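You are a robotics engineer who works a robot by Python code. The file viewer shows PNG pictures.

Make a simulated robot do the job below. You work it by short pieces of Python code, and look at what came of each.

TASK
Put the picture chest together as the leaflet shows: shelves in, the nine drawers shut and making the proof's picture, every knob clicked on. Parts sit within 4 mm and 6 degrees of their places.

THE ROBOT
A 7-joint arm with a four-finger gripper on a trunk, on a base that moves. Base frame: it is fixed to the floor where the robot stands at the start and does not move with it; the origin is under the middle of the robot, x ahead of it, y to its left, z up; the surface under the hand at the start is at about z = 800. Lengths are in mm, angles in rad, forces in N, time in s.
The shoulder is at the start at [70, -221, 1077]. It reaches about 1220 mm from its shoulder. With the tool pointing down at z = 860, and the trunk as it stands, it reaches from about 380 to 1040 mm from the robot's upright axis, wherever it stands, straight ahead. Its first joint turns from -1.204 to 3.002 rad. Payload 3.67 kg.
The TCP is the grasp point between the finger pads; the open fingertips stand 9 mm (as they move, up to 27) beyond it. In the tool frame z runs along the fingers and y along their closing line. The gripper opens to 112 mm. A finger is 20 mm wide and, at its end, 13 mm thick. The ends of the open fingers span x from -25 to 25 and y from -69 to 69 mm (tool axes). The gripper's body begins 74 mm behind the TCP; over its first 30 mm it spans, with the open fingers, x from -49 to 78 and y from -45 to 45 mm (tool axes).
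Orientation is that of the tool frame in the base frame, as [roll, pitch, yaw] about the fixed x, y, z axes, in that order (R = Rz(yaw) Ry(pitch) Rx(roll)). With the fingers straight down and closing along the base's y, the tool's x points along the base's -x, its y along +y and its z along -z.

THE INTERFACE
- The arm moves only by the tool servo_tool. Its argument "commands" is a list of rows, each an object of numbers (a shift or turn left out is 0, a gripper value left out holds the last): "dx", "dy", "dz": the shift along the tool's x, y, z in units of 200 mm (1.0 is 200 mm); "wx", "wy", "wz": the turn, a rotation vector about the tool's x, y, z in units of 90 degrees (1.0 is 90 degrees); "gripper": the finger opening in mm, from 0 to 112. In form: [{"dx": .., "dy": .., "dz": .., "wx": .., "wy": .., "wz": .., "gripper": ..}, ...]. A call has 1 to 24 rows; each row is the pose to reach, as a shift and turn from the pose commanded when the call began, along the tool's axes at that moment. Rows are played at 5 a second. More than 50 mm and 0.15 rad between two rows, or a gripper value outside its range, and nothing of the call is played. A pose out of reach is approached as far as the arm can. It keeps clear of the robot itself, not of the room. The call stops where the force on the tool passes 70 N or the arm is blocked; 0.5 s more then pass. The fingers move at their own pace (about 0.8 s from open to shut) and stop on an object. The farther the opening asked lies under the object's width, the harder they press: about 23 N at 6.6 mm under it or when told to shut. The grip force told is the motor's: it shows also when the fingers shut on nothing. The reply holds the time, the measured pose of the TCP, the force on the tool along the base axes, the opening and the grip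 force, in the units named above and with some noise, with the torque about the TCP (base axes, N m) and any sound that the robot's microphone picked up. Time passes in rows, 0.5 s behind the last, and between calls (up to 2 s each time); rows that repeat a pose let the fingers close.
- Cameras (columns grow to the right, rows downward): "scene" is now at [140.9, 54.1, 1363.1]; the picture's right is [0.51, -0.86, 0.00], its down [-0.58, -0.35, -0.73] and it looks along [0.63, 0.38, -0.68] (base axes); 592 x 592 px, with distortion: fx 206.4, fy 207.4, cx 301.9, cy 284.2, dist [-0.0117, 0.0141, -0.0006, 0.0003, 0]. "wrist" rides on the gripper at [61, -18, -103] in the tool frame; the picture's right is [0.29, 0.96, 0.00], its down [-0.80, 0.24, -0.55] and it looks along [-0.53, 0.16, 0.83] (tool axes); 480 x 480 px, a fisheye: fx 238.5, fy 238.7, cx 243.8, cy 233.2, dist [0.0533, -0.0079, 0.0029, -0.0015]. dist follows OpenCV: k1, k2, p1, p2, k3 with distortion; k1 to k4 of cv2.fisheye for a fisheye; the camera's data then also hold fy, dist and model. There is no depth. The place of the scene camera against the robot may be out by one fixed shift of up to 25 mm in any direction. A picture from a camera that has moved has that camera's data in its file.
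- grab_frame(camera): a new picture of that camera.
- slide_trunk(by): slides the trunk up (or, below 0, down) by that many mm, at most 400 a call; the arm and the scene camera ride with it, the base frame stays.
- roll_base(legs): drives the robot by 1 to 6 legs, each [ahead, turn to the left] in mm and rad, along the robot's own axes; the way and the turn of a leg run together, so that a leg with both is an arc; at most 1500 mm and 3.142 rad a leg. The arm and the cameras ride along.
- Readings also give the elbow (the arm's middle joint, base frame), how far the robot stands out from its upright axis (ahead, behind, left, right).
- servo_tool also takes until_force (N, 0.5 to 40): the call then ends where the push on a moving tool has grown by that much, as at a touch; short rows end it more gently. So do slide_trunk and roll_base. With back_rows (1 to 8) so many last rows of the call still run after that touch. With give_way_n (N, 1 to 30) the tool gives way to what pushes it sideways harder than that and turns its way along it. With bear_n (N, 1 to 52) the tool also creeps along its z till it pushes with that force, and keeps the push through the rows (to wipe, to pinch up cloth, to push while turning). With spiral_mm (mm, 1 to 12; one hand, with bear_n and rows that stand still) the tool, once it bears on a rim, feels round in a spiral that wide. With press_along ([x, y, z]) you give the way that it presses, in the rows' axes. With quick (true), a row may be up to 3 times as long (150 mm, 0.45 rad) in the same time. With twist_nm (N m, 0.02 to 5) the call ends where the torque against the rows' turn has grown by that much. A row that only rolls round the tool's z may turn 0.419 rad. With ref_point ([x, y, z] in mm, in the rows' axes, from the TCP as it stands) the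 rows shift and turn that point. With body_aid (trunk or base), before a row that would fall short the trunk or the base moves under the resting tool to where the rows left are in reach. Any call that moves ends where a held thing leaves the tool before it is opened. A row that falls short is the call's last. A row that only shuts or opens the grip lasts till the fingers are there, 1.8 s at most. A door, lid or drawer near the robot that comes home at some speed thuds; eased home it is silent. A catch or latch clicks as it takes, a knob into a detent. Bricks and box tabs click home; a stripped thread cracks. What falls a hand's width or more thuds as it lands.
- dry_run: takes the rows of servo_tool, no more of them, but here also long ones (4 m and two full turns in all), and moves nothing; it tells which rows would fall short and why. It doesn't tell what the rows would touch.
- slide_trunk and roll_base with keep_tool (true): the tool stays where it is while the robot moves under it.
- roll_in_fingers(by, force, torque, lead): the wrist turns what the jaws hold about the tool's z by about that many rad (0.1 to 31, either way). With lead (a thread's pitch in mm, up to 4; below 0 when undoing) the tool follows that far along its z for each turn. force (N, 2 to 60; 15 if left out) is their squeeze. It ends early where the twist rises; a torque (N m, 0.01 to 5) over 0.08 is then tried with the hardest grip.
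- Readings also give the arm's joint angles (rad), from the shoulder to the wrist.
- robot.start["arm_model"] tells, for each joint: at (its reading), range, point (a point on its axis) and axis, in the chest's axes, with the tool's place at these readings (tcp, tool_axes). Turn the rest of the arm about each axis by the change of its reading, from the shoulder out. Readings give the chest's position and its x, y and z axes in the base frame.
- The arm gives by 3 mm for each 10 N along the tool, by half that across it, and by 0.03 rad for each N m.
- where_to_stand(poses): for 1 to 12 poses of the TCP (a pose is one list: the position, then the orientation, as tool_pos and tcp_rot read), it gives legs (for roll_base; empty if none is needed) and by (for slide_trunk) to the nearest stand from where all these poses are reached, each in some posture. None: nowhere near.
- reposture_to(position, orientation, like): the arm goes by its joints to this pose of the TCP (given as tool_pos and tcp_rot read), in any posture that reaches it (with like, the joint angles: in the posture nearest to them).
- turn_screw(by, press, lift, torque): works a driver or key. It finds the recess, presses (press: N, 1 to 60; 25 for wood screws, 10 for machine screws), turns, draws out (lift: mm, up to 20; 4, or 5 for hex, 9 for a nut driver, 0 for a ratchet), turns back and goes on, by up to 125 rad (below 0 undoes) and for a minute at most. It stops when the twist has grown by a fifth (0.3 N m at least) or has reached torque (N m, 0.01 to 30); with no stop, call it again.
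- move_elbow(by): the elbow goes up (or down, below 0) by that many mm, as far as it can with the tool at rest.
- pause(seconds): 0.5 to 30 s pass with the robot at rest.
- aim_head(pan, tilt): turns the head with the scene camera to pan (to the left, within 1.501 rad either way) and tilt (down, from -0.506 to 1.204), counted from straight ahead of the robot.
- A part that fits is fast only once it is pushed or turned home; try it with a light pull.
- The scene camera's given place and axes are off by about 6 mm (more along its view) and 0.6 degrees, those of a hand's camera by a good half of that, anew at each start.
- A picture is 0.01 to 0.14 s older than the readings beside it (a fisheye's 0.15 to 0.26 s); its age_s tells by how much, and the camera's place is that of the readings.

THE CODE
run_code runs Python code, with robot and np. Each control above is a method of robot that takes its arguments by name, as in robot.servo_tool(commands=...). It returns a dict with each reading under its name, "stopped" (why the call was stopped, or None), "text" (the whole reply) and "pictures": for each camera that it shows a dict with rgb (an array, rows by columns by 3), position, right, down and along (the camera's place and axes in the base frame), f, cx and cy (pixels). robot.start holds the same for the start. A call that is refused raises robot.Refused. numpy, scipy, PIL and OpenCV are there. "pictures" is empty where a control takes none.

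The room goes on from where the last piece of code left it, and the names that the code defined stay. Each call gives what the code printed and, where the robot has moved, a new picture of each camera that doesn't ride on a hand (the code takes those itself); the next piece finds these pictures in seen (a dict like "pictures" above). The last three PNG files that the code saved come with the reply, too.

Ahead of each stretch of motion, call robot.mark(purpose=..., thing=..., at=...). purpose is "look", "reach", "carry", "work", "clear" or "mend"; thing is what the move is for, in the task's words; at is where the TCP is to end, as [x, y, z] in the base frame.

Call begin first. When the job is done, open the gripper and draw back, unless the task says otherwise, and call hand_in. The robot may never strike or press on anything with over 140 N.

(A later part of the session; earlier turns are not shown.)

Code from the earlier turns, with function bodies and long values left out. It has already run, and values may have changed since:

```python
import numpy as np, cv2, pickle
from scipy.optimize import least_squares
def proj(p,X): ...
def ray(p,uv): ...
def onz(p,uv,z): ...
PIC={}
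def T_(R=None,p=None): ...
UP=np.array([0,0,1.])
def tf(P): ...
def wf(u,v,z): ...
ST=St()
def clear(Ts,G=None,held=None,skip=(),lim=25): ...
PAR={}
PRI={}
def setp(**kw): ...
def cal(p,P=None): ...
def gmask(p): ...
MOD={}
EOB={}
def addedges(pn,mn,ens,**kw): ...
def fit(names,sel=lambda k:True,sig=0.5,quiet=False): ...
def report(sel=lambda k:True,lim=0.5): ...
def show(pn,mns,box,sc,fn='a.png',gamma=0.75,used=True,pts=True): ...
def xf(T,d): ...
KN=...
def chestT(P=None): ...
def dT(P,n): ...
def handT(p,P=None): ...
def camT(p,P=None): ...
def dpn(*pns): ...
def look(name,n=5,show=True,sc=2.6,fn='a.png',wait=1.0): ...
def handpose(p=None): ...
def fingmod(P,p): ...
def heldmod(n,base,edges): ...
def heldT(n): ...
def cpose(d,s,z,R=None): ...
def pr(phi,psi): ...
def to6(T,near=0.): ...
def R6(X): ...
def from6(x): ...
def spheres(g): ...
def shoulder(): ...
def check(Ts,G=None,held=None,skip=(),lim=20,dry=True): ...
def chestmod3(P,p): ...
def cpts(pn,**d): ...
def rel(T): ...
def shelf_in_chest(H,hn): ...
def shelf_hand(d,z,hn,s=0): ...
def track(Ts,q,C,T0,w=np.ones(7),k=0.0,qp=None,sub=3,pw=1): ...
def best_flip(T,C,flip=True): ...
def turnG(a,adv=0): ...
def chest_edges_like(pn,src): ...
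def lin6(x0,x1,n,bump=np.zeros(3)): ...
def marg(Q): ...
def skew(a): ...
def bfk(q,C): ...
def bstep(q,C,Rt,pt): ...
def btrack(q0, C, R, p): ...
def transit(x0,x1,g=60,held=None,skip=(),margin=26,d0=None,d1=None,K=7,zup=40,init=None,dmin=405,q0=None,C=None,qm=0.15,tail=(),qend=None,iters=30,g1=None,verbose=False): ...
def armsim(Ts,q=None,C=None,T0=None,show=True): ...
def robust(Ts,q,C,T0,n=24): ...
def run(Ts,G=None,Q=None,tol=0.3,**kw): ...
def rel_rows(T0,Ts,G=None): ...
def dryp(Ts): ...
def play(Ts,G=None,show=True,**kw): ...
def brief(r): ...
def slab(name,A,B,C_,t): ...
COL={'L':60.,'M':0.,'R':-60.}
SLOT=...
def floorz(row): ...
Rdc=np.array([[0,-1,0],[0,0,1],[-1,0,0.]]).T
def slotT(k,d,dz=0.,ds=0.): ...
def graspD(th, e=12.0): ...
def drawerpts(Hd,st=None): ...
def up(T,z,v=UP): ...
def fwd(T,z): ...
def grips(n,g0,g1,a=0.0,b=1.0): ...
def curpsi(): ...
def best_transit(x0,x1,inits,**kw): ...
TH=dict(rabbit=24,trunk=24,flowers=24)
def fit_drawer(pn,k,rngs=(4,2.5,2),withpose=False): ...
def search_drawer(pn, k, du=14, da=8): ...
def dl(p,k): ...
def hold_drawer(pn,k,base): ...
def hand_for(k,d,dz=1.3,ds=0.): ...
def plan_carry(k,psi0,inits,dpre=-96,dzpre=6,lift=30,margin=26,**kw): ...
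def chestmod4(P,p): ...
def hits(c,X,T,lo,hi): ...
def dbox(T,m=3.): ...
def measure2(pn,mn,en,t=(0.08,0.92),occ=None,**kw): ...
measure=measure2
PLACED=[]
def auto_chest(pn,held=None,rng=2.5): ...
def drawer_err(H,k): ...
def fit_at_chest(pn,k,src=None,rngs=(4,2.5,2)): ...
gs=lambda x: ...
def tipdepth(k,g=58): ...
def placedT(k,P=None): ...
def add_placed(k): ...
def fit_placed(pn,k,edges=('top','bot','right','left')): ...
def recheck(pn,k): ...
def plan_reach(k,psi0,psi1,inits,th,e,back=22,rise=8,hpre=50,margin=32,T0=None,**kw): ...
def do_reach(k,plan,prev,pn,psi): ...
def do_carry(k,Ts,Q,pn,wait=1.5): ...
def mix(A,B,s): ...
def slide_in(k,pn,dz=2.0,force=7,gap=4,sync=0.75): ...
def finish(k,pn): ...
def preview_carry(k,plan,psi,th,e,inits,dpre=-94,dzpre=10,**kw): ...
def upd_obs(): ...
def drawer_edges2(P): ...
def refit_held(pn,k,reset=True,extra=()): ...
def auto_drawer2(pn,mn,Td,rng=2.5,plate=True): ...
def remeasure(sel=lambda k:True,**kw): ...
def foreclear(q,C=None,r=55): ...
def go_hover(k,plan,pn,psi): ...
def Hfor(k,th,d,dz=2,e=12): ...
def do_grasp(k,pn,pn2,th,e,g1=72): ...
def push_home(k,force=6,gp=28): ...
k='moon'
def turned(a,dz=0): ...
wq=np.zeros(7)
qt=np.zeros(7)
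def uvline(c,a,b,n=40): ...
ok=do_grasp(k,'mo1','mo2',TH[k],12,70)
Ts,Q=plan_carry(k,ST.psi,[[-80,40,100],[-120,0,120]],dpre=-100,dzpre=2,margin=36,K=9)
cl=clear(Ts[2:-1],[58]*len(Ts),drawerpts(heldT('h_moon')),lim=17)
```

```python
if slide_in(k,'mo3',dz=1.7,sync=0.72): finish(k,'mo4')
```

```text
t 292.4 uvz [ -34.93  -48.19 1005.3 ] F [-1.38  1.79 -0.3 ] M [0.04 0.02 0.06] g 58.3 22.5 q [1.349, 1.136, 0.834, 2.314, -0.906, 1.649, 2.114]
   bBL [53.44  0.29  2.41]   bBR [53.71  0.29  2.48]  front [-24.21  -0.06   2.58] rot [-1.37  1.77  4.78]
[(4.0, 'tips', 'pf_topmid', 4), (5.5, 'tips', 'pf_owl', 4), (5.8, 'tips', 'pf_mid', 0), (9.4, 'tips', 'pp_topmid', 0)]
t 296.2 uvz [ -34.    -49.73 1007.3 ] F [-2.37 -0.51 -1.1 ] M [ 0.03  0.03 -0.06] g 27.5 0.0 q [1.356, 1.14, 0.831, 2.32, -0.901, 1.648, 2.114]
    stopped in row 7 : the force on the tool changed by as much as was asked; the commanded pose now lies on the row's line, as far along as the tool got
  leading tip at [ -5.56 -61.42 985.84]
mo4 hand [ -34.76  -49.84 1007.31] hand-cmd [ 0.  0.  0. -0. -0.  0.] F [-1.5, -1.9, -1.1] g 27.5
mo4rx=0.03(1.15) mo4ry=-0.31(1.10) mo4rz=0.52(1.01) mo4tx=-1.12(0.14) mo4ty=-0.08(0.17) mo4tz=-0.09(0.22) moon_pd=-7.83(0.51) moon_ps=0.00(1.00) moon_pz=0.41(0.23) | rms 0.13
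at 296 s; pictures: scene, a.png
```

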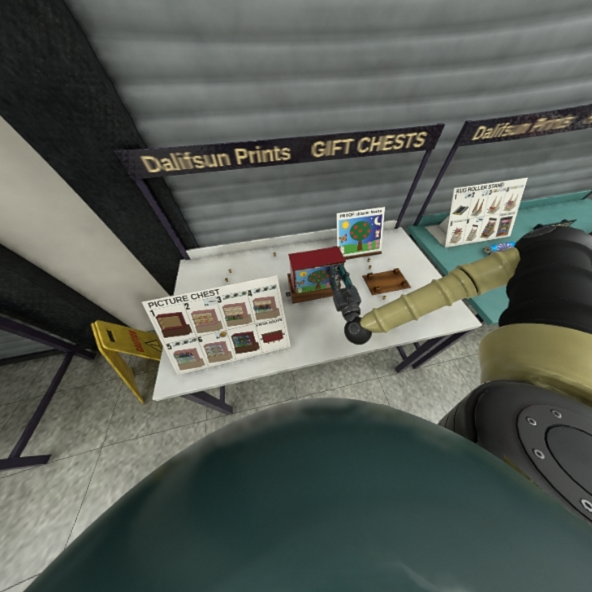

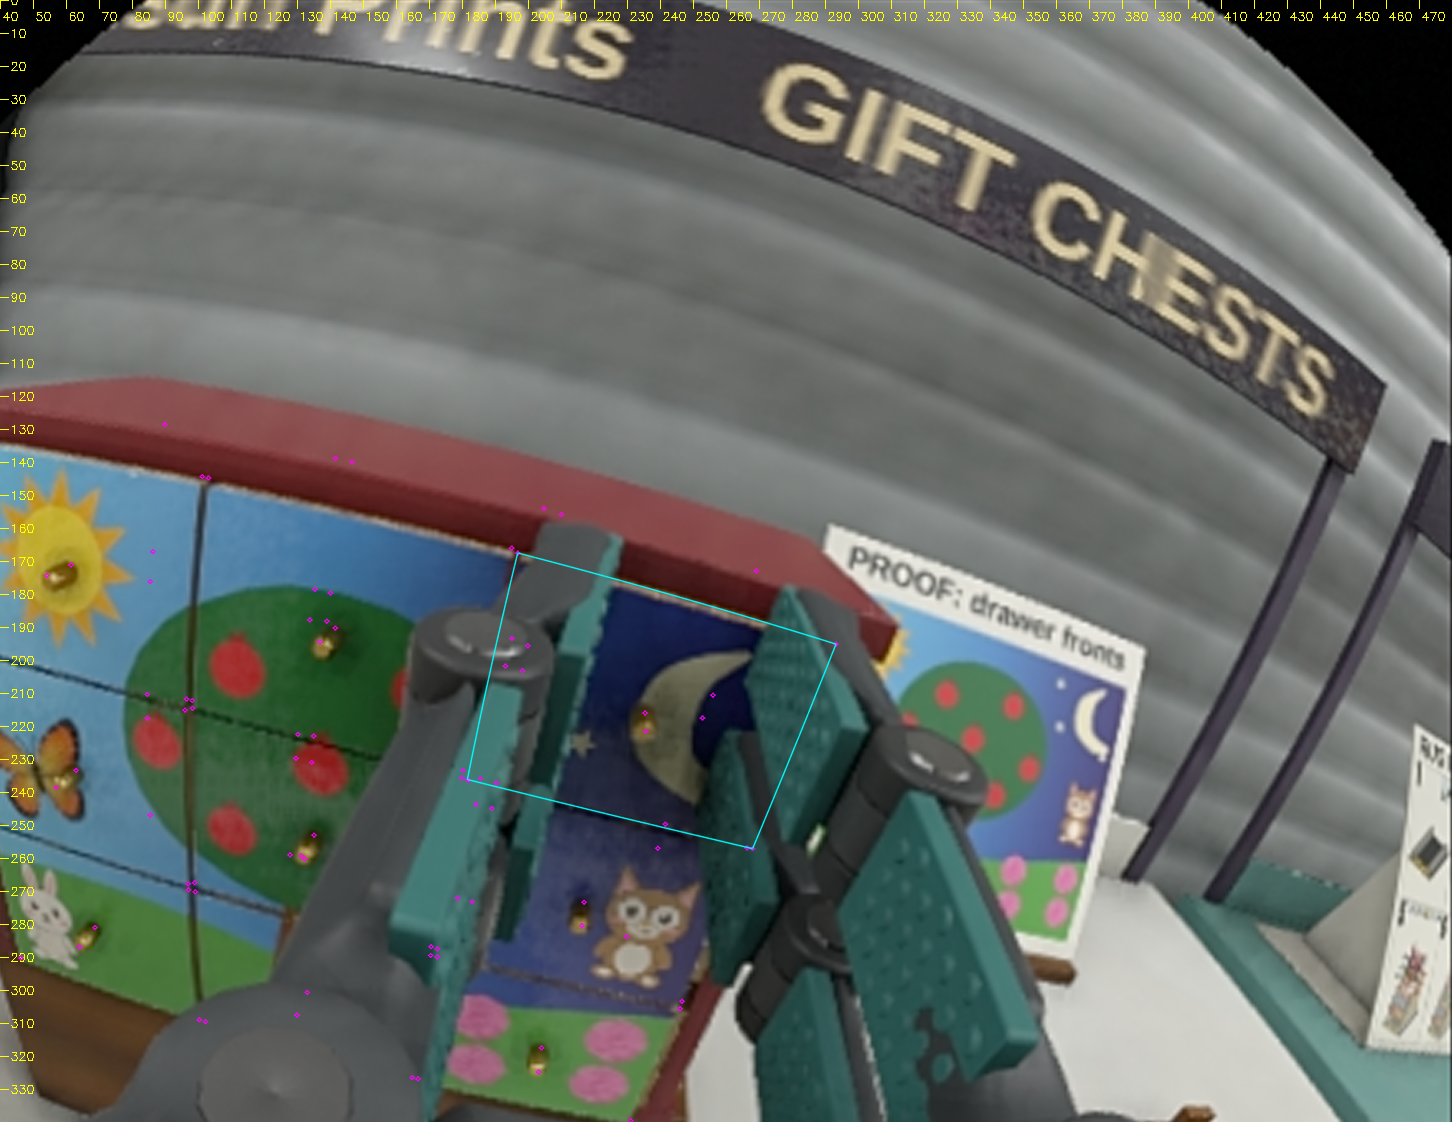

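```python
PAR.update(moon_pd=-4.5,moon_ps=0.0,moon_pz=0.2);upd_obs()
from PIL import Image
def tile(items,fn='a.png',r=18,sc=10,nc=4,gamma=0.8,ov=None):
    T=[]
    for i,(pn,uv) in enumerate(items):
        im=np.asarray(PIC[pn]['rgb'],np.float32);x0=uv[0]-r;y0=uv[1]-r;n=int(2*r*sc)
        gx,gy=np.meshgrid(x0+(np.arange(n)+.5)/sc,y0+(np.arange(n)+.5)/sc)
        t=cv2.remap(im,gx.astype(np.float32),gy.astype(np.float32),cv2.INTER_CUBIC);t=(255*np.clip(t/255,0,1)**gamma).astype(np.uint8).copy()
        if ov:
            for L,col in ov(i,pn):
                L=(np.asarray(L)-[x0,y0])*sc-.5
                if len(L)==1:cv2.circle(t,tuple(np.round(L[0]).astype(int)),2,col,-1)
                else:cv2.polylines(t,[np.round(L*16).astype(np.int32)],False,col,1,cv2.LINE_AA,4)
        cv2.putText(t,pn,(4,14),0,0.5,(255,0,0),1);T.append(t)
    while len(T)%nc:T.append(np.zeros_like(T[0]))
    Image.fromarray(np.vstack([np.hstack(T[i:i+nc]) for i in range(0,len(T),nc)])).save(fn)
tile([('b4',(86,218)),('b4',(93,178)),('s_4',(90,247)),('m1',(380,169)),('mo2',(243,303)),('o2',(304,69)),('o1',(411,138)),('o1',(294,208)),('mo1',(330,65)),('b3',(426,323)),('tm4',(47,259)),('o3',(376,316))])
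```

```text
at 296 s; pictures: a.png
```

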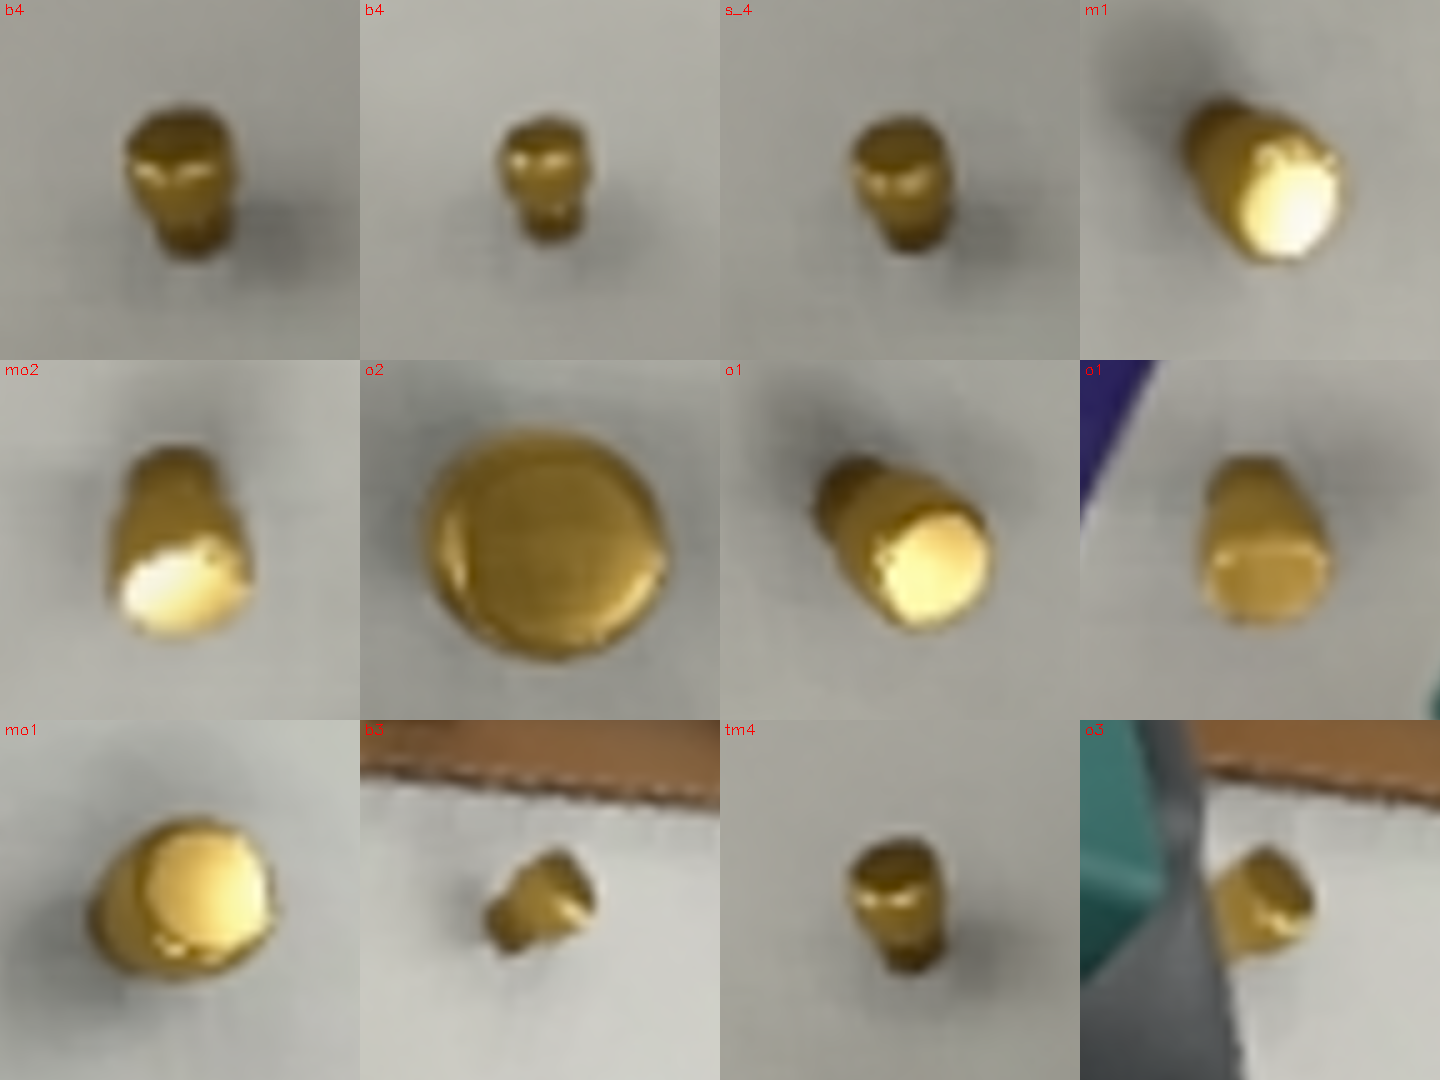

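```python
src='''
def blobs(p,amin=12):
    im=cv2.GaussianBlur(np.asarray(p['rgb'],np.float32),(0,0),0.8);r,g,b=im[...,0],im[...,1],im[...,2]
    m=((r-b)>0.33*r+6)&(g>0.62*r)&(g<1.02*r)&(r>45)
    m=cv2.morphologyEx(m.astype(np.uint8),cv2.MORPH_CLOSE,np.ones((3,3),np.uint8));n,l,st,ce=cv2.connectedComponentsWithStats(m)
    return [(ce[i],st[i,4],max(st[i,2:4])) for i in range(1,n) if amin<st[i,4]<900 and max(st[i,2:4])<42]
def outline(p,uv,R,n=48):
    im=np.asarray(p['rgb'],np.float32);a=np.arange(n)*2*np.pi/n;D=np.c_[np.cos(a),np.sin(a)];s=np.arange(0,R+5,0.2);Qp=uv+D[:,None]*s[None,:,None]
    V=cv2.remap(im,Qp[...,0].astype(np.float32),Qp[...,1].astype(np.float32),cv2.INTER_CUBIC);B=V[...,2];Y=V[...,0]-V[...,2];out=[]
    for i in range(n):
        ins=np.nonzero(Y[i]>42)[0]
        if len(ins)==0:continue
        j=ins[-1]
        if j+18>=len(s):continue
        bg=V[i,j+9:j+18].mean(0)
        if bg[2]<85 or abs(bg[0]-bg[1])>14 or abs(bg[0]-bg[2])>26:continue
        lo=B[i,max(0,j-14):j+1].min()
        if lo<bg[2]-55:f=(B[i]-lo)/(bg[2]-lo)
        else:hi=Y[i,max(0,j-14):j+1].max();f=(hi-Y[i])/(hi-(bg[0]-bg[2]))
        c=[m for m in range(max(0,j-12),j+9) if f[m]<0.5<=f[m+1]]
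        if c:m=c[-1];out.append(uv+D[i]*(s[m]+0.2*(0.5-f[m])/(f[m+1]-f[m])))
    return np.array(out).reshape(-1,2)
KP=dict(rs=5.,rh=7.,h1=8.,H=18.,c=1.5)
def ksdf(r,z,K):
    def cyl(R,z0,z1,c):
        a=r-(R-c);b=np.abs(z-(z0+z1)/2)-((z1-z0)/2-c);return np.hypot(np.maximum(a,0),np.maximum(b,0))+np.minimum(np.maximum(a,b),0)-c
    return np.minimum(cyl(K['rs'],0,K['h1']+2,0.3),cyl(K['rh'],K['h1'],K['H'],K['c']))
def kres(o,d,base,K,ax=UP):
    t0=d@(base+9*ax-o);X=o+d[:,None]*(t0[:,None]+np.linspace(-14,14,113))[...,None]-base;z=X@ax;r=np.linalg.norm(X-z[...,None]*ax,axis=2)
    return ksdf(r,z,K).min(1)/t0*245
def kcurves(c,base,K,ax=UP):
    e1=np.cross(ax,[0.3,0.5,0.8]);e1/=np.linalg.norm(e1);e2=np.cross(ax,e1);a=np.linspace(0,2*np.pi,40)[:,None];O=np.cos(a)*e1+np.sin(a)*e2;out=[]
    for rings in([(K['rs'],0),(K['rs'],K['h1'])],[(K['rh']-K['c'],K['h1']),(K['rh']-.3*K['c'],K['h1']+.3*K['c']),(K['rh'],K['h1']+K['c']),(K['rh'],K['H']-K['c']),(K['rh']-.3*K['c'],K['H']-.3*K['c']),(K['rh']-K['c'],K['H'])]):
        P=np.concatenate([proj(c,base+z*ax+r*O) for r,z in rings]);h=cv2.convexHull(P.astype(np.float32))[:,0];out.append(np.r_[h,h[:1]])
    return out
'''
open('lib13.py','w').write(src);exec(src)
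KO=[]
for pn,p in PIC.items():
    if p.get('model')!='fisheye' or 'hand' not in p:continue
    c=cal(p)
    for uv,a,sz in blobs(p):
        d=ray(c,uv[None])[0] if ray(c,uv[None]).ndim>1 else ray(c,uv[None])
        if d[2]>-0.15:continue
        X=tf(onz(c,uv,810));dd=[np.hypot(X[0]-PAR[n+'_u'],X[1]-PAR[n+'_v']) for n in KN];n=list(KN)[int(np.argmin(dd))]
        if min(dd)<32:
            pts=outline(p,uv,sz*0.7+2)
            if len(pts)>=30:KO.append(dict(pn=pn,n=n,uv=uv,pts=pts,X=X,dist=np.linalg.norm(onz(c,uv,810)-c['position'])))
for n in KN:print(n,[(o['pn'],int(o['X'][0]),int(o['X'][1]),int(o['dist'])) for o in KO if o['n']==n and o['dist']<480])
```

```text
k1 [('w3', -56, -292, 395), ('w4', -56, -292, 252), ('w5', -55, -294, 205), ('w6', -56, -293, 204), ('w7', -56, -293, 174), ('w12', -55, -292, 236), ('w13', -56, -293, 202), ('t1', -57, -291, 247), ('t2', -55, -293, 209), ('t3', -56, -293, 398), ('t4', -56, -292, 380), ('f3', -56, -292, 352), ('f4', -57, -291, 331), ('b3', -56, -292, 465), ('b4', -57, -291, 445), ('m3', -57, -291, 413), ('m4', -58, -291, 390), ('s_1', -57, -291, 415), ('s_2', -58, -288, 390), ('s_4', -57, -291, 467)]
k2 [('w4', 180, -318, 319), ('w5', 182, -319, 293), ('w6', 179, -318, 291), ('w7', 179, -318, 270), ('w12', 181, -317, 246), ('w13', 179, -318, 214), ('f4', 178, -316, 448), ('b1', 181, -316, 400), ('o4', 178, -316, 470)]
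k3 [('r1', 160, 282, 345), ('r4', 160, 282, 430), ('r5', 159, 281, 415), ('r6', 159, 282, 383), ('r7', 159, 282, 384), ('t3', 158, 280, 461), ('t4', 159, 281, 416), ('b3', 159, 282, 466), ('b4', 160, 282, 408), ('m4', 160, 282, 437), ('o1', 161, 283, 274), ('o2', 161, 284, 237), ('s_4', 160, 282, 435), ('tm4', 160, 283, 465), ('mo2', 162, 284, 277)]
k4 [('r1', 199, 411, 461), ('o1', 200, 414, 216), ('o2', 200, 414, 168), ('mo1', 200, 414, 320), ('mo2', 201, 414, 291)]
k5 [('r1', 255, 395, 456), ('r2', 255, 393, 428), ('r3', 255, 393, 427), ('m1', 255, 395, 391), ('mo1', 256, 395, 285), ('mo2', 257, 396, 254)]
k6 [('r1', 327, 160, 310), ('mo1', 328, 161, 250), ('mo2', 329, 162, 212)]
k7 [('r4', 75, 245, 352), ('r5', 75, 244, 338), ('r6', 75, 245, 311), ('r7', 75, 245, 312), ('t3', 74, 244, 385), ('t4', 75, 244, 345), ('f3', 74, 243, 421), ('f4', 75, 244, 384), ('b3', 75, 245, 390), ('b4', 75, 244, 336), ('m1', 76, 243, 276), ('m2', 77, 242, 236), ('m3', 74, 244, 415), ('m4', 76, 245, 364), ('o1', 76, 246, 323), ('o2', 76, 247, 292), ('o3', 75, 244, 450), ('o4', 74, 243, 404), ('s_3', 75, 245, 418), ('s_4', 76, 245, 368), ('tm3', 75, 244, 440), ('tm4', 75, 245, 396), ('n0', 76, 244, 412), ('mo1', 74, 245, 369), ('mo2', 77, 246, 344), ('mo3', 75, 245, 467), ('mo4', 75, 244, 429)]
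k8 [('r5', 51, 382, 408), ('t3', 51, 381, 465), ('m1', 53, 379, 373), ('m2', 52, 382, 347), ('o1', 52, 384, 273), ('s_4', 52, 381, 434)]
k9 [('w4', 132, -304, 291), ('w12', 133, -303, 223), ('w13', 132, -305, 188), ('t4', 131, -302, 452), ('f1', 130, -306, 459), ('f3', 131, -303, 453), ('f4', 130, -302, 410), ('m4', 129, -302, 469), ('o4', 131, -303, 433)]
at 296 s; pictures: none, as the robot has not moved
```

```python
KS=[o for o in KO if o['dist']<400]
for o in KS:
    c=cal(PIC[o['pn']]);o['o']=np.array(c['position']);o['d']=ray(c,o['pts'])
for n in KN:
    X=np.median([o['X'] for o in KS if o['n']==n],axis=0);PAR[n+'_u'],PAR[n+'_v']=X[:2]
names=list(KP);ns=list(KN)
from scipy.sparse import lil_matrix
def f(x):
    K=dict(zip(names,x[:5]));uv=x[5:23].reshape(9,2);off=x[23:-1].reshape(-1,2);R=[]
    for o,of in zip(KS,off):
        i=ns.index(o['n']);R.append((kres(o['o'],o['d'],wf(*(uv[i]+of),PAR['zt']),K)-x[-1])/0.3)
    return np.r_[np.concatenate(R),off.ravel()/0.7*3,x[-1]/0.15*3]
x0=np.r_[list(KP.values()),[PAR[n+s] for n in ns for s in('_u','_v')],np.zeros(2*len(KS)),0]
Sp=lil_matrix((len(f(x0)),len(x0)));j=0
for m,o in enumerate(KS):
    L=len(o['pts']);i=ns.index(o['n']);Sp[j:j+L,:5]=1;Sp[j:j+L,5+2*i:7+2*i]=1;Sp[j:j+L,23+2*m:25+2*m]=1;Sp[j:j+L,-1]=1;j+=L
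for m in range(2*len(KS)+1):Sp[j+m,23+m]=1
s=least_squares(f,x0,jac_sparsity=Sp,loss='soft_l1',max_nfev=40,diff_step=None)
KP.update(zip(names,map(float,s.x[:5])));print(KP,'edge bias px',s.x[-1],'rms',np.sqrt(np.median(s.fun**2)/.455)*.3)
for i,n in enumerate(ns):PAR[n+'_u'],PAR[n+'_v']=map(float,s.x[5+2*i:7+2*i])
print({n:(round(PAR[n+'_u'],1),round(PAR[n+'_v'],1)) for n in ns});off=s.x[23:-1].reshape(-1,2);print('off sd',off.std(0))
sel=sorted(range(len(KS)),key=lambda m:KS[m]['dist'])[:30:3]+[m for m,o in enumerate(KS) if (o['pn'],o['n']) in(('r7','k7'),('b4','k7'))]
tile([(KS[m]['pn'],KS[m]['uv']) for m in sel],ov=lambda i,pn:[(L,(0,255,255)) for L in kcurves(cal(PIC[pn]),wf(PAR[KS[sel[i]]['n']+'_u']+off[sel[i]][0],PAR[KS[sel[i]]['n']+'_v']+off[sel[i]][1],PAR['zt']),KP)]+[([q],(255,0,255)) for q in KS[sel[i]]['pts']])
```

```text
{'rs': 5.450126020317176, 'rh': 7.419037708848288, 'h1': 8.942064347875963, 'H': 15.828744552519266, 'c': -3.970677313224955} edge bias px -0.09399029997892287 rms 0.1469355088810605
{'k1': (-56.6, -293.1), 'k2': (180.8, -318.4), 'k3': (161.2, 283.7), 'k4': (200.7, 414.9), 'k5': (256.4, 398.0), 'k6': (328.7, 161.4), 'k7': (76.1, 245.7), 'k8': (52.3, 384.6), 'k9': (132.4, -304.4)}
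off sd [0.61 0.57]
at 296 s; pictures: a.png
```

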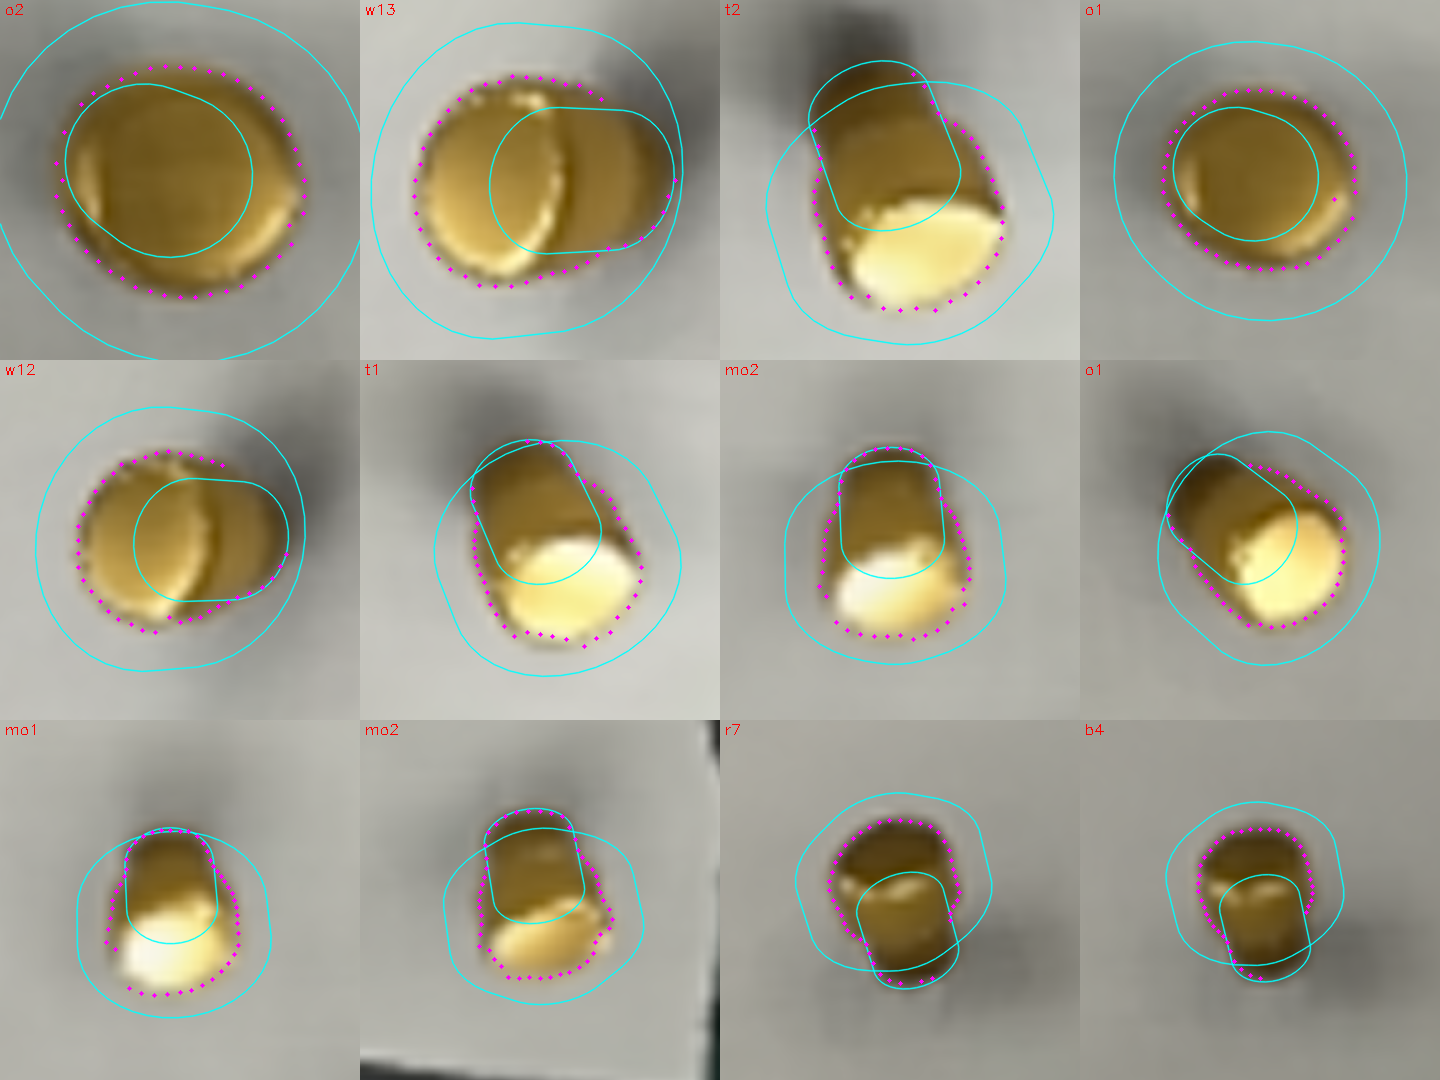

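```python
x0=s.x.copy();x0[4]=1.0
def f2(x): return np.r_[f(x),(x[4]-1.0)/0.03]
from scipy.sparse import vstack
e_=lil_matrix((1,len(x0)));e_[0,4]=1
s=least_squares(f2,x0,jac_sparsity=vstack([Sp,e_]),loss='soft_l1',max_nfev=40,bounds=(np.r_[[-np.inf]*4,0.3,[-np.inf]*(len(x0)-5)],np.inf))
KP.update(zip(names,map(float,s.x[:5])));print(KP,'edge bias px',s.x[-1],'rms',np.sqrt(np.median(s.fun**2)/.455)*.3)
for i,n in enumerate(ns):PAR[n+'_u'],PAR[n+'_v']=map(float,s.x[5+2*i:7+2*i])
print({n:(round(PAR[n+'_u'],1),round(PAR[n+'_v'],1)) for n in ns});off=s.x[23:-1].reshape(-1,2);print('off sd',off.std(0))
tile([(KS[m]['pn'],KS[m]['uv']) for m in sel],ov=lambda i,pn:[(L,(0,255,255)) for L in kcurves(cal(PIC[pn]),wf(PAR[KS[sel[i]]['n']+'_u']+off[sel[i]][0],PAR[KS[sel[i]]['n']+'_v']+off[sel[i]][1],PAR['zt']),KP)])
# pegs in the held drawers: fixed geometry to the camera
items=[(pn,proj(cal(PIC[pn]),(handT(PIC[pn])@heldT('h_'+kk)@[0,0,4,1])[:3]),kk) for pn,kk in(('b2','butterfly'),('m2','mid'),('o2','owl'),('o3','owl'),('s_2','sun'),('tm2','topmid'),('r2','rabbit'),('t2','trunk'),('f2','flowers'),('f3','flowers'),('t3','trunk'),('tm3','topmid'))]
def pegc(c,T,r=2.5,L=8):
    a=np.linspace(0,2*np.pi,30);return [proj(c,np.c_[r*np.cos(a),r*np.sin(a),np.full(30,z)]@T[:3,:3].T+T[:3,3]) for z in(0,L)]
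tile([x[:2] for x in items],'b.png',r=12,sc=15,ov=lambda i,pn:[(L,(0,255,255)) for L in pegc(cal(PIC[pn]),handT(PIC[pn])@heldT('h_'+items[i][2]))])
```

```text
{'rs': 5.556153388894052, 'rh': 7.49014732832371, 'h1': 8.281408773469279, 'H': 16.32504206777972, 'c': 0.9913971427933986} edge bias px -0.15672224849823105 rms 0.15439706005980192
{'k1': (-56.6, -293.1), 'k2': (180.8, -318.4), 'k3': (161.1, 283.6), 'k4': (200.7, 414.9), 'k5': (256.3, 398.0), 'k6': (328.7, 161.3), 'k7': (76.0, 245.7), 'k8': (52.3, 384.6), 'k9': (132.5, -304.4)}
off sd [0.63 0.62]
at 296 s; pictures: a.png, b.png
```

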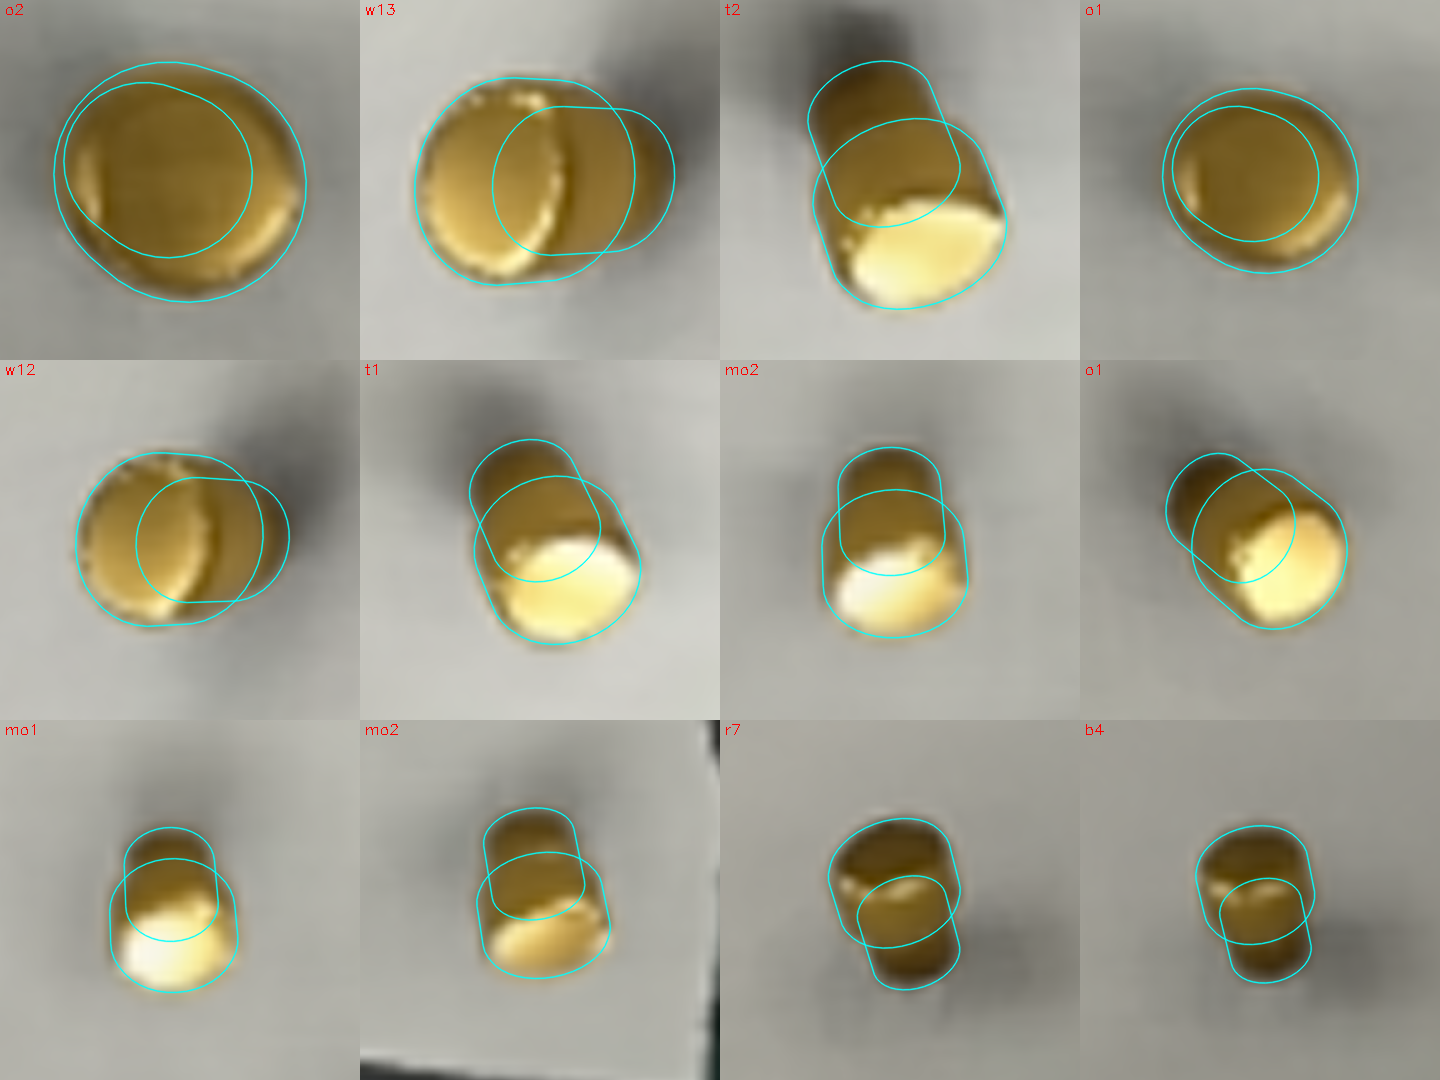

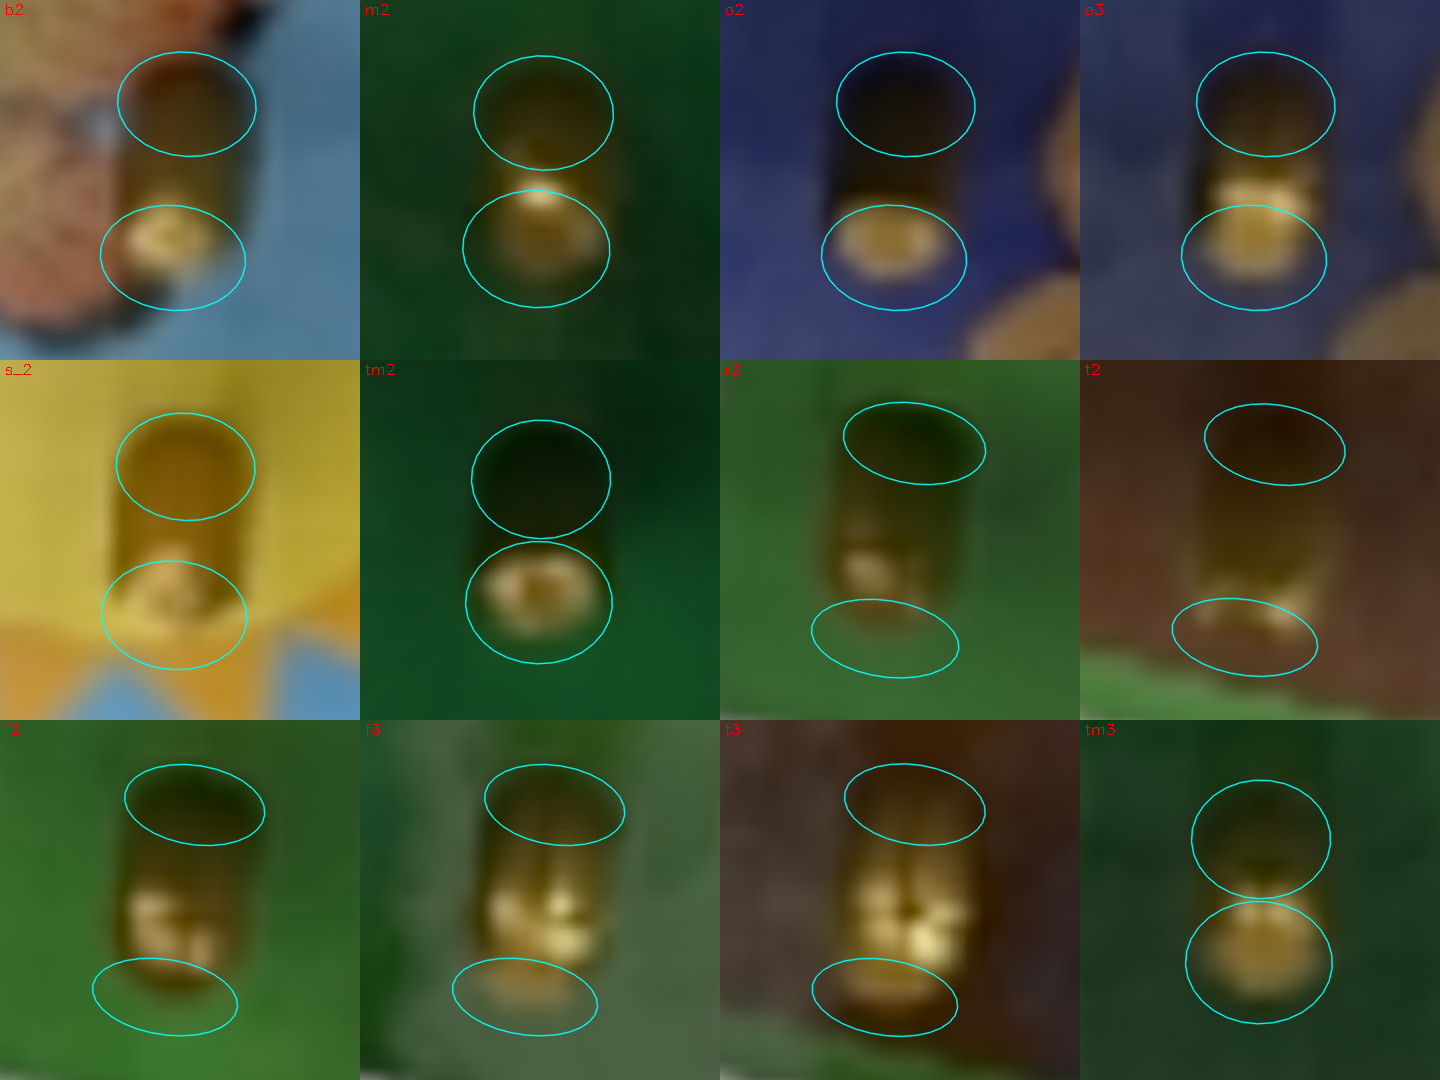

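```python
PAR['pl']=7.0
print({j:[round(PAR[j+s],2) for s in('_pd','_ps','_pz')] for j in PLACED})
def pegc(c,T):
    a=np.linspace(0,2*np.pi,30);R=[proj(c,np.c_[r*np.cos(a),r*np.sin(a),np.full(30,z)]@T[:3,:3].T+T[:3,3]) for r,z in((2.5,0),(2.5,5.7),(1.6,7))]
    h=cv2.convexHull(np.concatenate(R).astype(np.float32))[:,0];return [np.r_[h,h[:1]],R[2]]
V_=[('rabbit','b4'),('rabbit','m4'),('rabbit','o4'),('trunk','m4'),('trunk','o4'),('trunk','s_1'),('flowers','b4'),('flowers','o4'),('flowers','mo4'),('butterfly','b4'),('butterfly','m4'),('butterfly','tm4'),('mid','m4'),('mid','o4'),('mid','tm4'),('owl','o4'),('owl','s_4'),('owl','mo4'),('sun','s_4'),('sun','tm4'),('sun','mo4'),('topmid','tm4'),('topmid','mo4'),('moon','mo4')]
items=[(pn,proj(cal(PIC[pn]),(placedT(j)@[0,0,3.5,1])[:3])) for j,pn in V_]
tile(items,'a.png',r=10,sc=12,nc=6,gamma=0.65,ov=lambda i,pn:[(L,(0,255,255)) for L in pegc(cal(PIC[pn]),placedT(V_[i][0]))])
```

```text
{'rabbit': [-4.6, 0.06, 0.3], 'trunk': [-4.6, -0.24, 0.3], 'flowers': [-4.6, -0.28, 0.3], 'butterfly': [-4.42, 0.15, -0.58], 'mid': [-4.29, 0.01, 0.21], 'owl': [-4.5, 0.0, 0.2], 'sun': [-4.5, -0.2, 0.2], 'topmid': [-4.5, 0.0, 0.2], 'moon': [-4.5, 0.0, 0.2]}
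at 296 s; pictures: a.png
```

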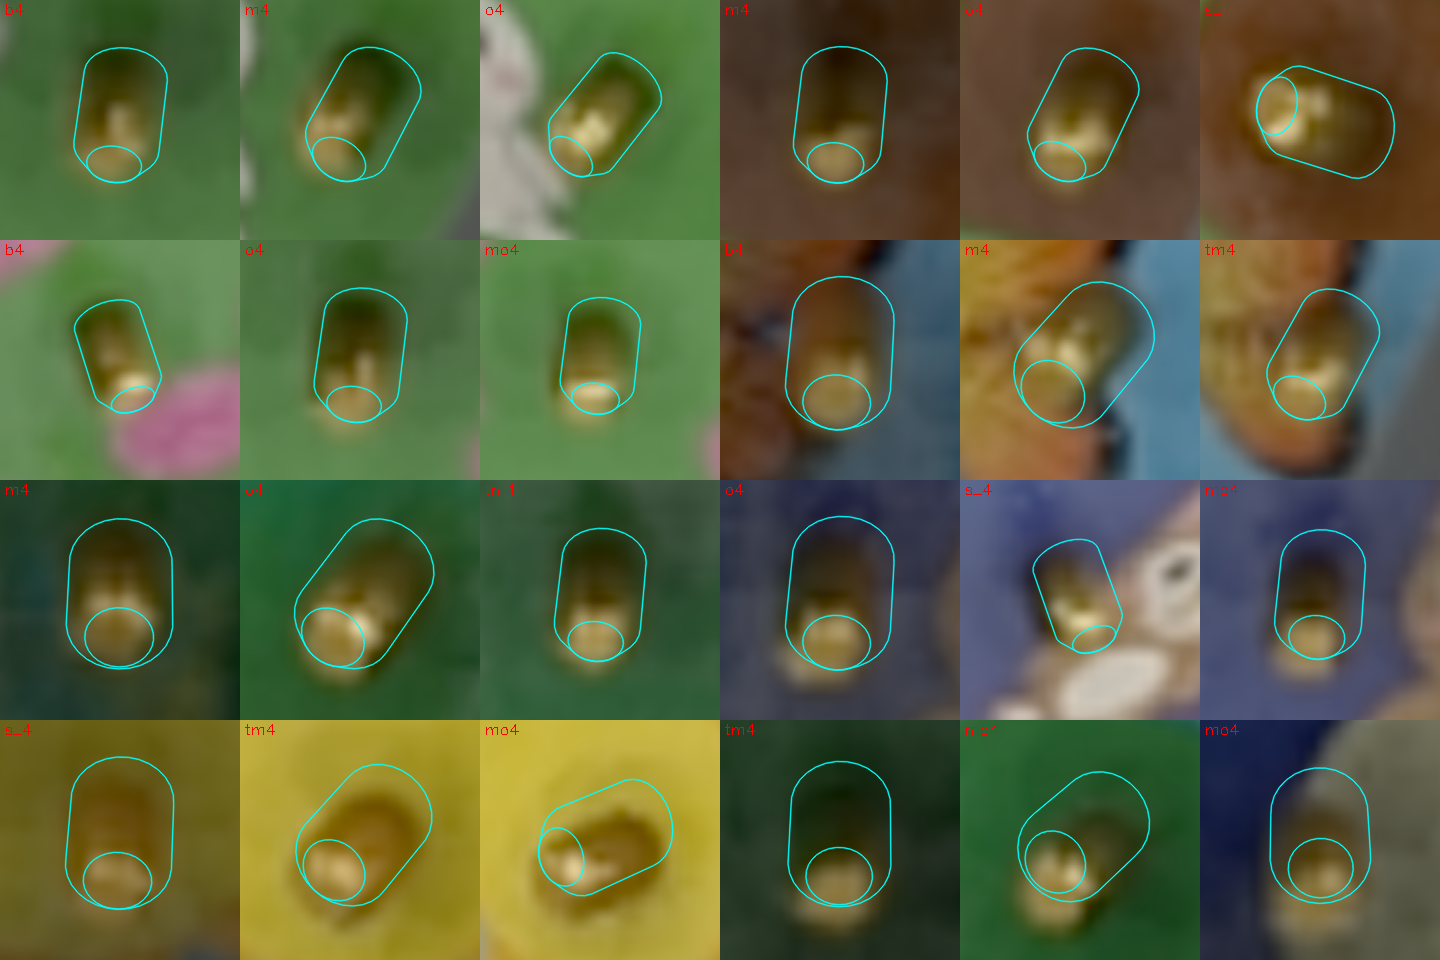

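```python
src='''
CELL={(r,'LMR'.index(c)):j for j,(r,c) in SLOT.items()}
def pegT(j,P=None):
    P=PAR if P is None else P;r,c=SLOT[j]
    return chestT(P)@T_(Rdc,[P['fd'],COL[c]/60*P['fps']+P[j+'_s'],P['fz%d'%r]])
def frontmod(P,p):
    e={};w=P['dw']/2;h=P['dh']/2;d=P['fd'];S=lambda j:COL[SLOT[j][1]]/60*P['fps']+P[j+'_s'];Z=lambda r:P['fz%d'%r]
    for (r,c),j in CELL.items():
        s=S(j);z=Z(r)
        if r<2:zz=(z+Z(r+1))/2;e['gh%d%d'%(r,c)]=([d,s+w,zz],[d,s-w,zz])
        if c<2:ss=(s+S(CELL[r,c+1]))/2;e['gv%d%d'%(r,c)]=([d,ss,z-h],[d,ss,z+h])
        if r==0:e['b%d'%c]=([d,s+w,z-h],[d,s-w,z-h])
        if r==2:e['t%d'%c]=([d,s+w,z+h],[d,s-w,z+h]);e['tp%d'%c]=([d+P['pt'],s+w,z+h],[d+P['pt'],s-w,z+h])
        if c==0:e['l%d'%r]=([d,s+w,z-h],[d,s+w,z+h])
        if c==2:e['r%d'%r]=([d,s-w,z-h],[d,s-w,z+h])
        e['peg_'+j]=[d-P['pl'],s,z+P['pb']]
    wt=P['wt'];e['topB']=([P['dtop']-P['ov'],-wt,P['ztop']],[P['dtop']-P['ov'],wt,P['ztop']])
    return xf(chestT(P),e)
MOD['front']=frontmod
def ridge(pn,mn,en,t=(0.08,0.92),rng=2.0,occ=None,**kw):
    p=PIC[pn];c=cal(p);A,B=MOD[mn](PAR,p)[en];L=np.linalg.norm(np.diff(proj(c,np.array([A,B])),axis=0));n=int(np.clip(L/2,3,30));X=A+np.linspace(*t,n)[:,None]*(B-A)
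    ok=np.ones(n,bool)
    for o in(occ or()):ok&=~hits(c['position'],X,*o)
    u=proj(c,X);d=proj(c,X+1e-3*(B-A))-u;d/=np.linalg.norm(d,axis=1)[:,None];nr=np.c_[-d[:,1],d[:,0]];o=np.arange(-rng-4,rng+4.01,0.25);im=np.asarray(p['rgb'],np.float32);prof=0;m=gmask(p);out=[]
    for s in(-1,0,1):
        Qp=(u+s*d)[:,None]+o[None,:,None]*nr[:,None];prof=prof+cv2.remap(im,Qp[...,0].astype(np.float32),Qp[...,1].astype(np.float32),cv2.INTER_CUBIC)/3
    k=12
    for i in range(n):
        if not(ok[i] and 8<u[i,0]<472 and 8<u[i,1]<472) or m[int(round(u[i,1])),int(round(u[i,0]))]:continue
        v=prof[i];a=v[:-2*k];b=v[2*k:];cc=v[k:-k];ab=b-a;s=np.clip(((cc-a)*ab).sum(1)/((ab*ab).sum(1)+1e-6),0,1);dev=np.linalg.norm(cc-a-s[:,None]*ab,axis=1);oo=o[k:-k]
        j=int(np.argmax(dev*(np.abs(oo)<=rng)))
        if dev[j]<12 or np.linalg.norm(ab[j])>1.0*dev[j]:continue
        w=np.maximum(dev-0.5*dev[j],0)*(np.abs(oo-oo[j])<2);out.append(u[i]+(w@oo/w.sum())*nr[i])
    return np.array(out).reshape(-1,2)
def remeasure(sel=lambda k:True,**kw):
    for k_,o in EOB.items():
        if sel(k_):
            a={**o['kw'],**kw}
            if 'mx' in o:a['rng']=min(a.get('rng',3),o['mx'])
            o['pts']=(ridge if k_[1]=='front' and k_[2][:2] in('gh','gv') else measure)(*k_,**a)
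def auto_front(pn,have=None,occ=()):
    have=list(SLOT) if have is None else have;p=PIC[pn];c=cal(p);cc=(np.linalg.inv(chestT())@np.r_[c['position'],1])[:3];occ=list(occ)
    for x in [x for x in EOB if x[0]==pn and (x[1] in('chest','front') or x[1][:2]=='p_')]:del EOB[x]
    L=[];M=frontmod(PAR,p)
    for (r,cl),j in CELL.items():
        if j not in have:continue
        if CELL.get((r+1,cl)) in have:L.append('gh%d%d'%(r,cl))
        if CELL.get((r,cl+1)) in have:L.append('gv%d%d'%(r,cl))
        if r==0 and cc[2]>PAR['fz0']:L.append('b%d'%cl)
        if cl==0 and cc[1]<85:L.append('l%d'%r)
        if cl==2 and cc[1]>-85:L.append('r%d'%r)
    addedges(pn,'front',L+(['topB'] if cc[2]>PAR['ztop']+25 else []),occ=occ)
    for x in EOB:
        if x[:2]==(pn,'front') and x[2][0] in'lr':EOB[x]['mx']=1.5
    addedges(pn,'chest',['outL','outR','pl_bot',('plL',.05,.7),('plR',.05,.7)]+(['topF'] if cc[2]<PAR['ztop']-5 else []),occ=occ)
'''
open('lib14.py','w').write(src);exec(src)
setp(fd=(-4.5,0.5),fps=(59.85,0.3),fz0=(908.5,1),fz1=(955.5,1),fz2=(1002.4,1),**{j+'_s':(0,0.4) for j in SLOT})
order=['rabbit','trunk','flowers','butterfly','mid','owl','sun','topmid','moon']
FP={'f4':(3,None),'b3':(3,'butterfly'),'b4':(4,None),'m3':(4,'mid'),'m4':(5,None),'o3':(5,'owl'),'o4':(6,None),'s_1':(6,None),'s_3':(6,'sun'),'s_4':(7,None),'tm3':(7,'topmid'),'tm4':(8,None),'n0':(8,None),'mo3':(8,'moon'),'mo4':(9,None)}
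for pn,(n,h) in FP.items():
    auto_front(pn,order[:n],[dbox(handT(PIC[pn])@heldT('h_'+h),4)] if h else [])
selF=lambda x:x[0] in FP and x[1] in('front','chest')
fn_=['fd','fps','fz0','fz1','fz2']+[j+'_s' for j in SLOT]
for rg in(2.5,2):
    remeasure(selF,rng=rg);fit(fn_+dpn(*FP),selF,quiet=True)
print({x:round(PAR[x],2) for x in fn_})
for pn in FP:print(pn,[round(PAR[x],1) for x in dpn(pn)])
report(selF,0.5)
show('mo4',['front','chest'],(30,120,330,360),4.6,'a.png')
def pegc2(c,j): return pegc(c,pegT(j))
items=[(pn,proj(cal(PIC[pn]),(pegT(j)@[0,0,3.5,1])[:3])) for j,pn in V_]
tile(items,'b.png',r=10,sc=12,nc=6,gamma=0.65,ov=lambda i,pn:[(L,(0,255,255)) for L in pegc2(cal(PIC[pn]),V_[i][0])])
```

```text
{'fd': -4.6, 'fps': 60.13, 'fz0': 907.75, 'fz1': 956.01, 'fz2': 1001.15, 'rabbit_s': 0.63, 'trunk_s': -0.35, 'flowers_s': 0.01, 'butterfly_s': 0.15, 'mid_s': -0.08, 'owl_s': 0.19, 'sun_s': -0.09, 'topmid_s': -0.31, 'moon_s': 0.0}
f4 [0.3, -0.7, -1.7, -1.1, -0.1, 0.3]
b3 [0.5, -0.7, 0.2, -0.8, 0.0, 0.8]
b4 [0.8, -0.3, -0.4, -0.1, 0.3, 0.4]
m3 [0.0, -0.9, -0.3, -1.1, -0.4, -0.1]
m4 [0.2, -0.1, -0.7, -1.3, 0.2, 1.0]
o3 [-0.3, -0.4, 0.2, -0.1, 0.0, -0.1]
o4 [0.4, 0.1, -1.7, -0.3, -0.6, -0.4]
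s_1 [-0.9, 0.1, -1.2, -0.2, -0.0, 0.4]
s_3 [-0.0, -1.0, 0.3, -1.3, -0.2, -0.8]
s_4 [1.7, -0.8, -0.6, -1.8, 0.2, 1.1]
tm3 [-0.2, -0.8, -0.6, -1.1, 0.8, 0.2]
tm4 [-0.1, -0.8, 0.5, -1.4, -0.2, 0.4]
n0 [2.3, 1.2, -1.8, -1.8, -1.4, 0.8]
mo3 [-0.1, -0.3, -0.3, 0.2, -0.6, 0.5]
mo4 [0.8, -1.8, -0.5, -0.9, -0.2, 0.2]
    ('m4', 'front', 'gv10') 5 mean 1.16 sd 1.16
    ('m4', 'front', 'l1') 38 mean -0.30 sd 0.51
    ('o3', 'front', 'gh01') 9 mean 0.15 sd 0.63
    ('o4', 'front', 'gh02') 13 mean 0.27 sd 0.46
    ('s_1', 'front', 'gv11') 24 mean -0.70 sd 0.12
    ('s_4', 'front', 'gv11') 2 [-0.78 -0.81]
    ('tm4', 'front', 'gh01') 10 mean -0.01 sd 0.68
    ('tm4', 'front', 'gh11') 9 mean -0.28 sd 0.61
    ('n0', 'front', 'b2') 17 mean 0.49 sd 0.21
    ('n0', 'front', 'l1') 25 mean -0.15 sd 0.48
    ('n0', 'front', 'gv11') 5 mean 1.26 sd 1.25
    ('mo3', 'chest', 'outR') 3 mean 0.38 sd 0.61
    ('mo4', 'front', 'r0') 15 mean -0.12 sd 0.54
    ('mo4', 'front', 'r1') 7 mean -0.06 sd 0.69
    ('mo4', 'chest', 'outR') 12 mean -0.06 sd 0.50
at 296 s; pictures: a.png, b.png
```

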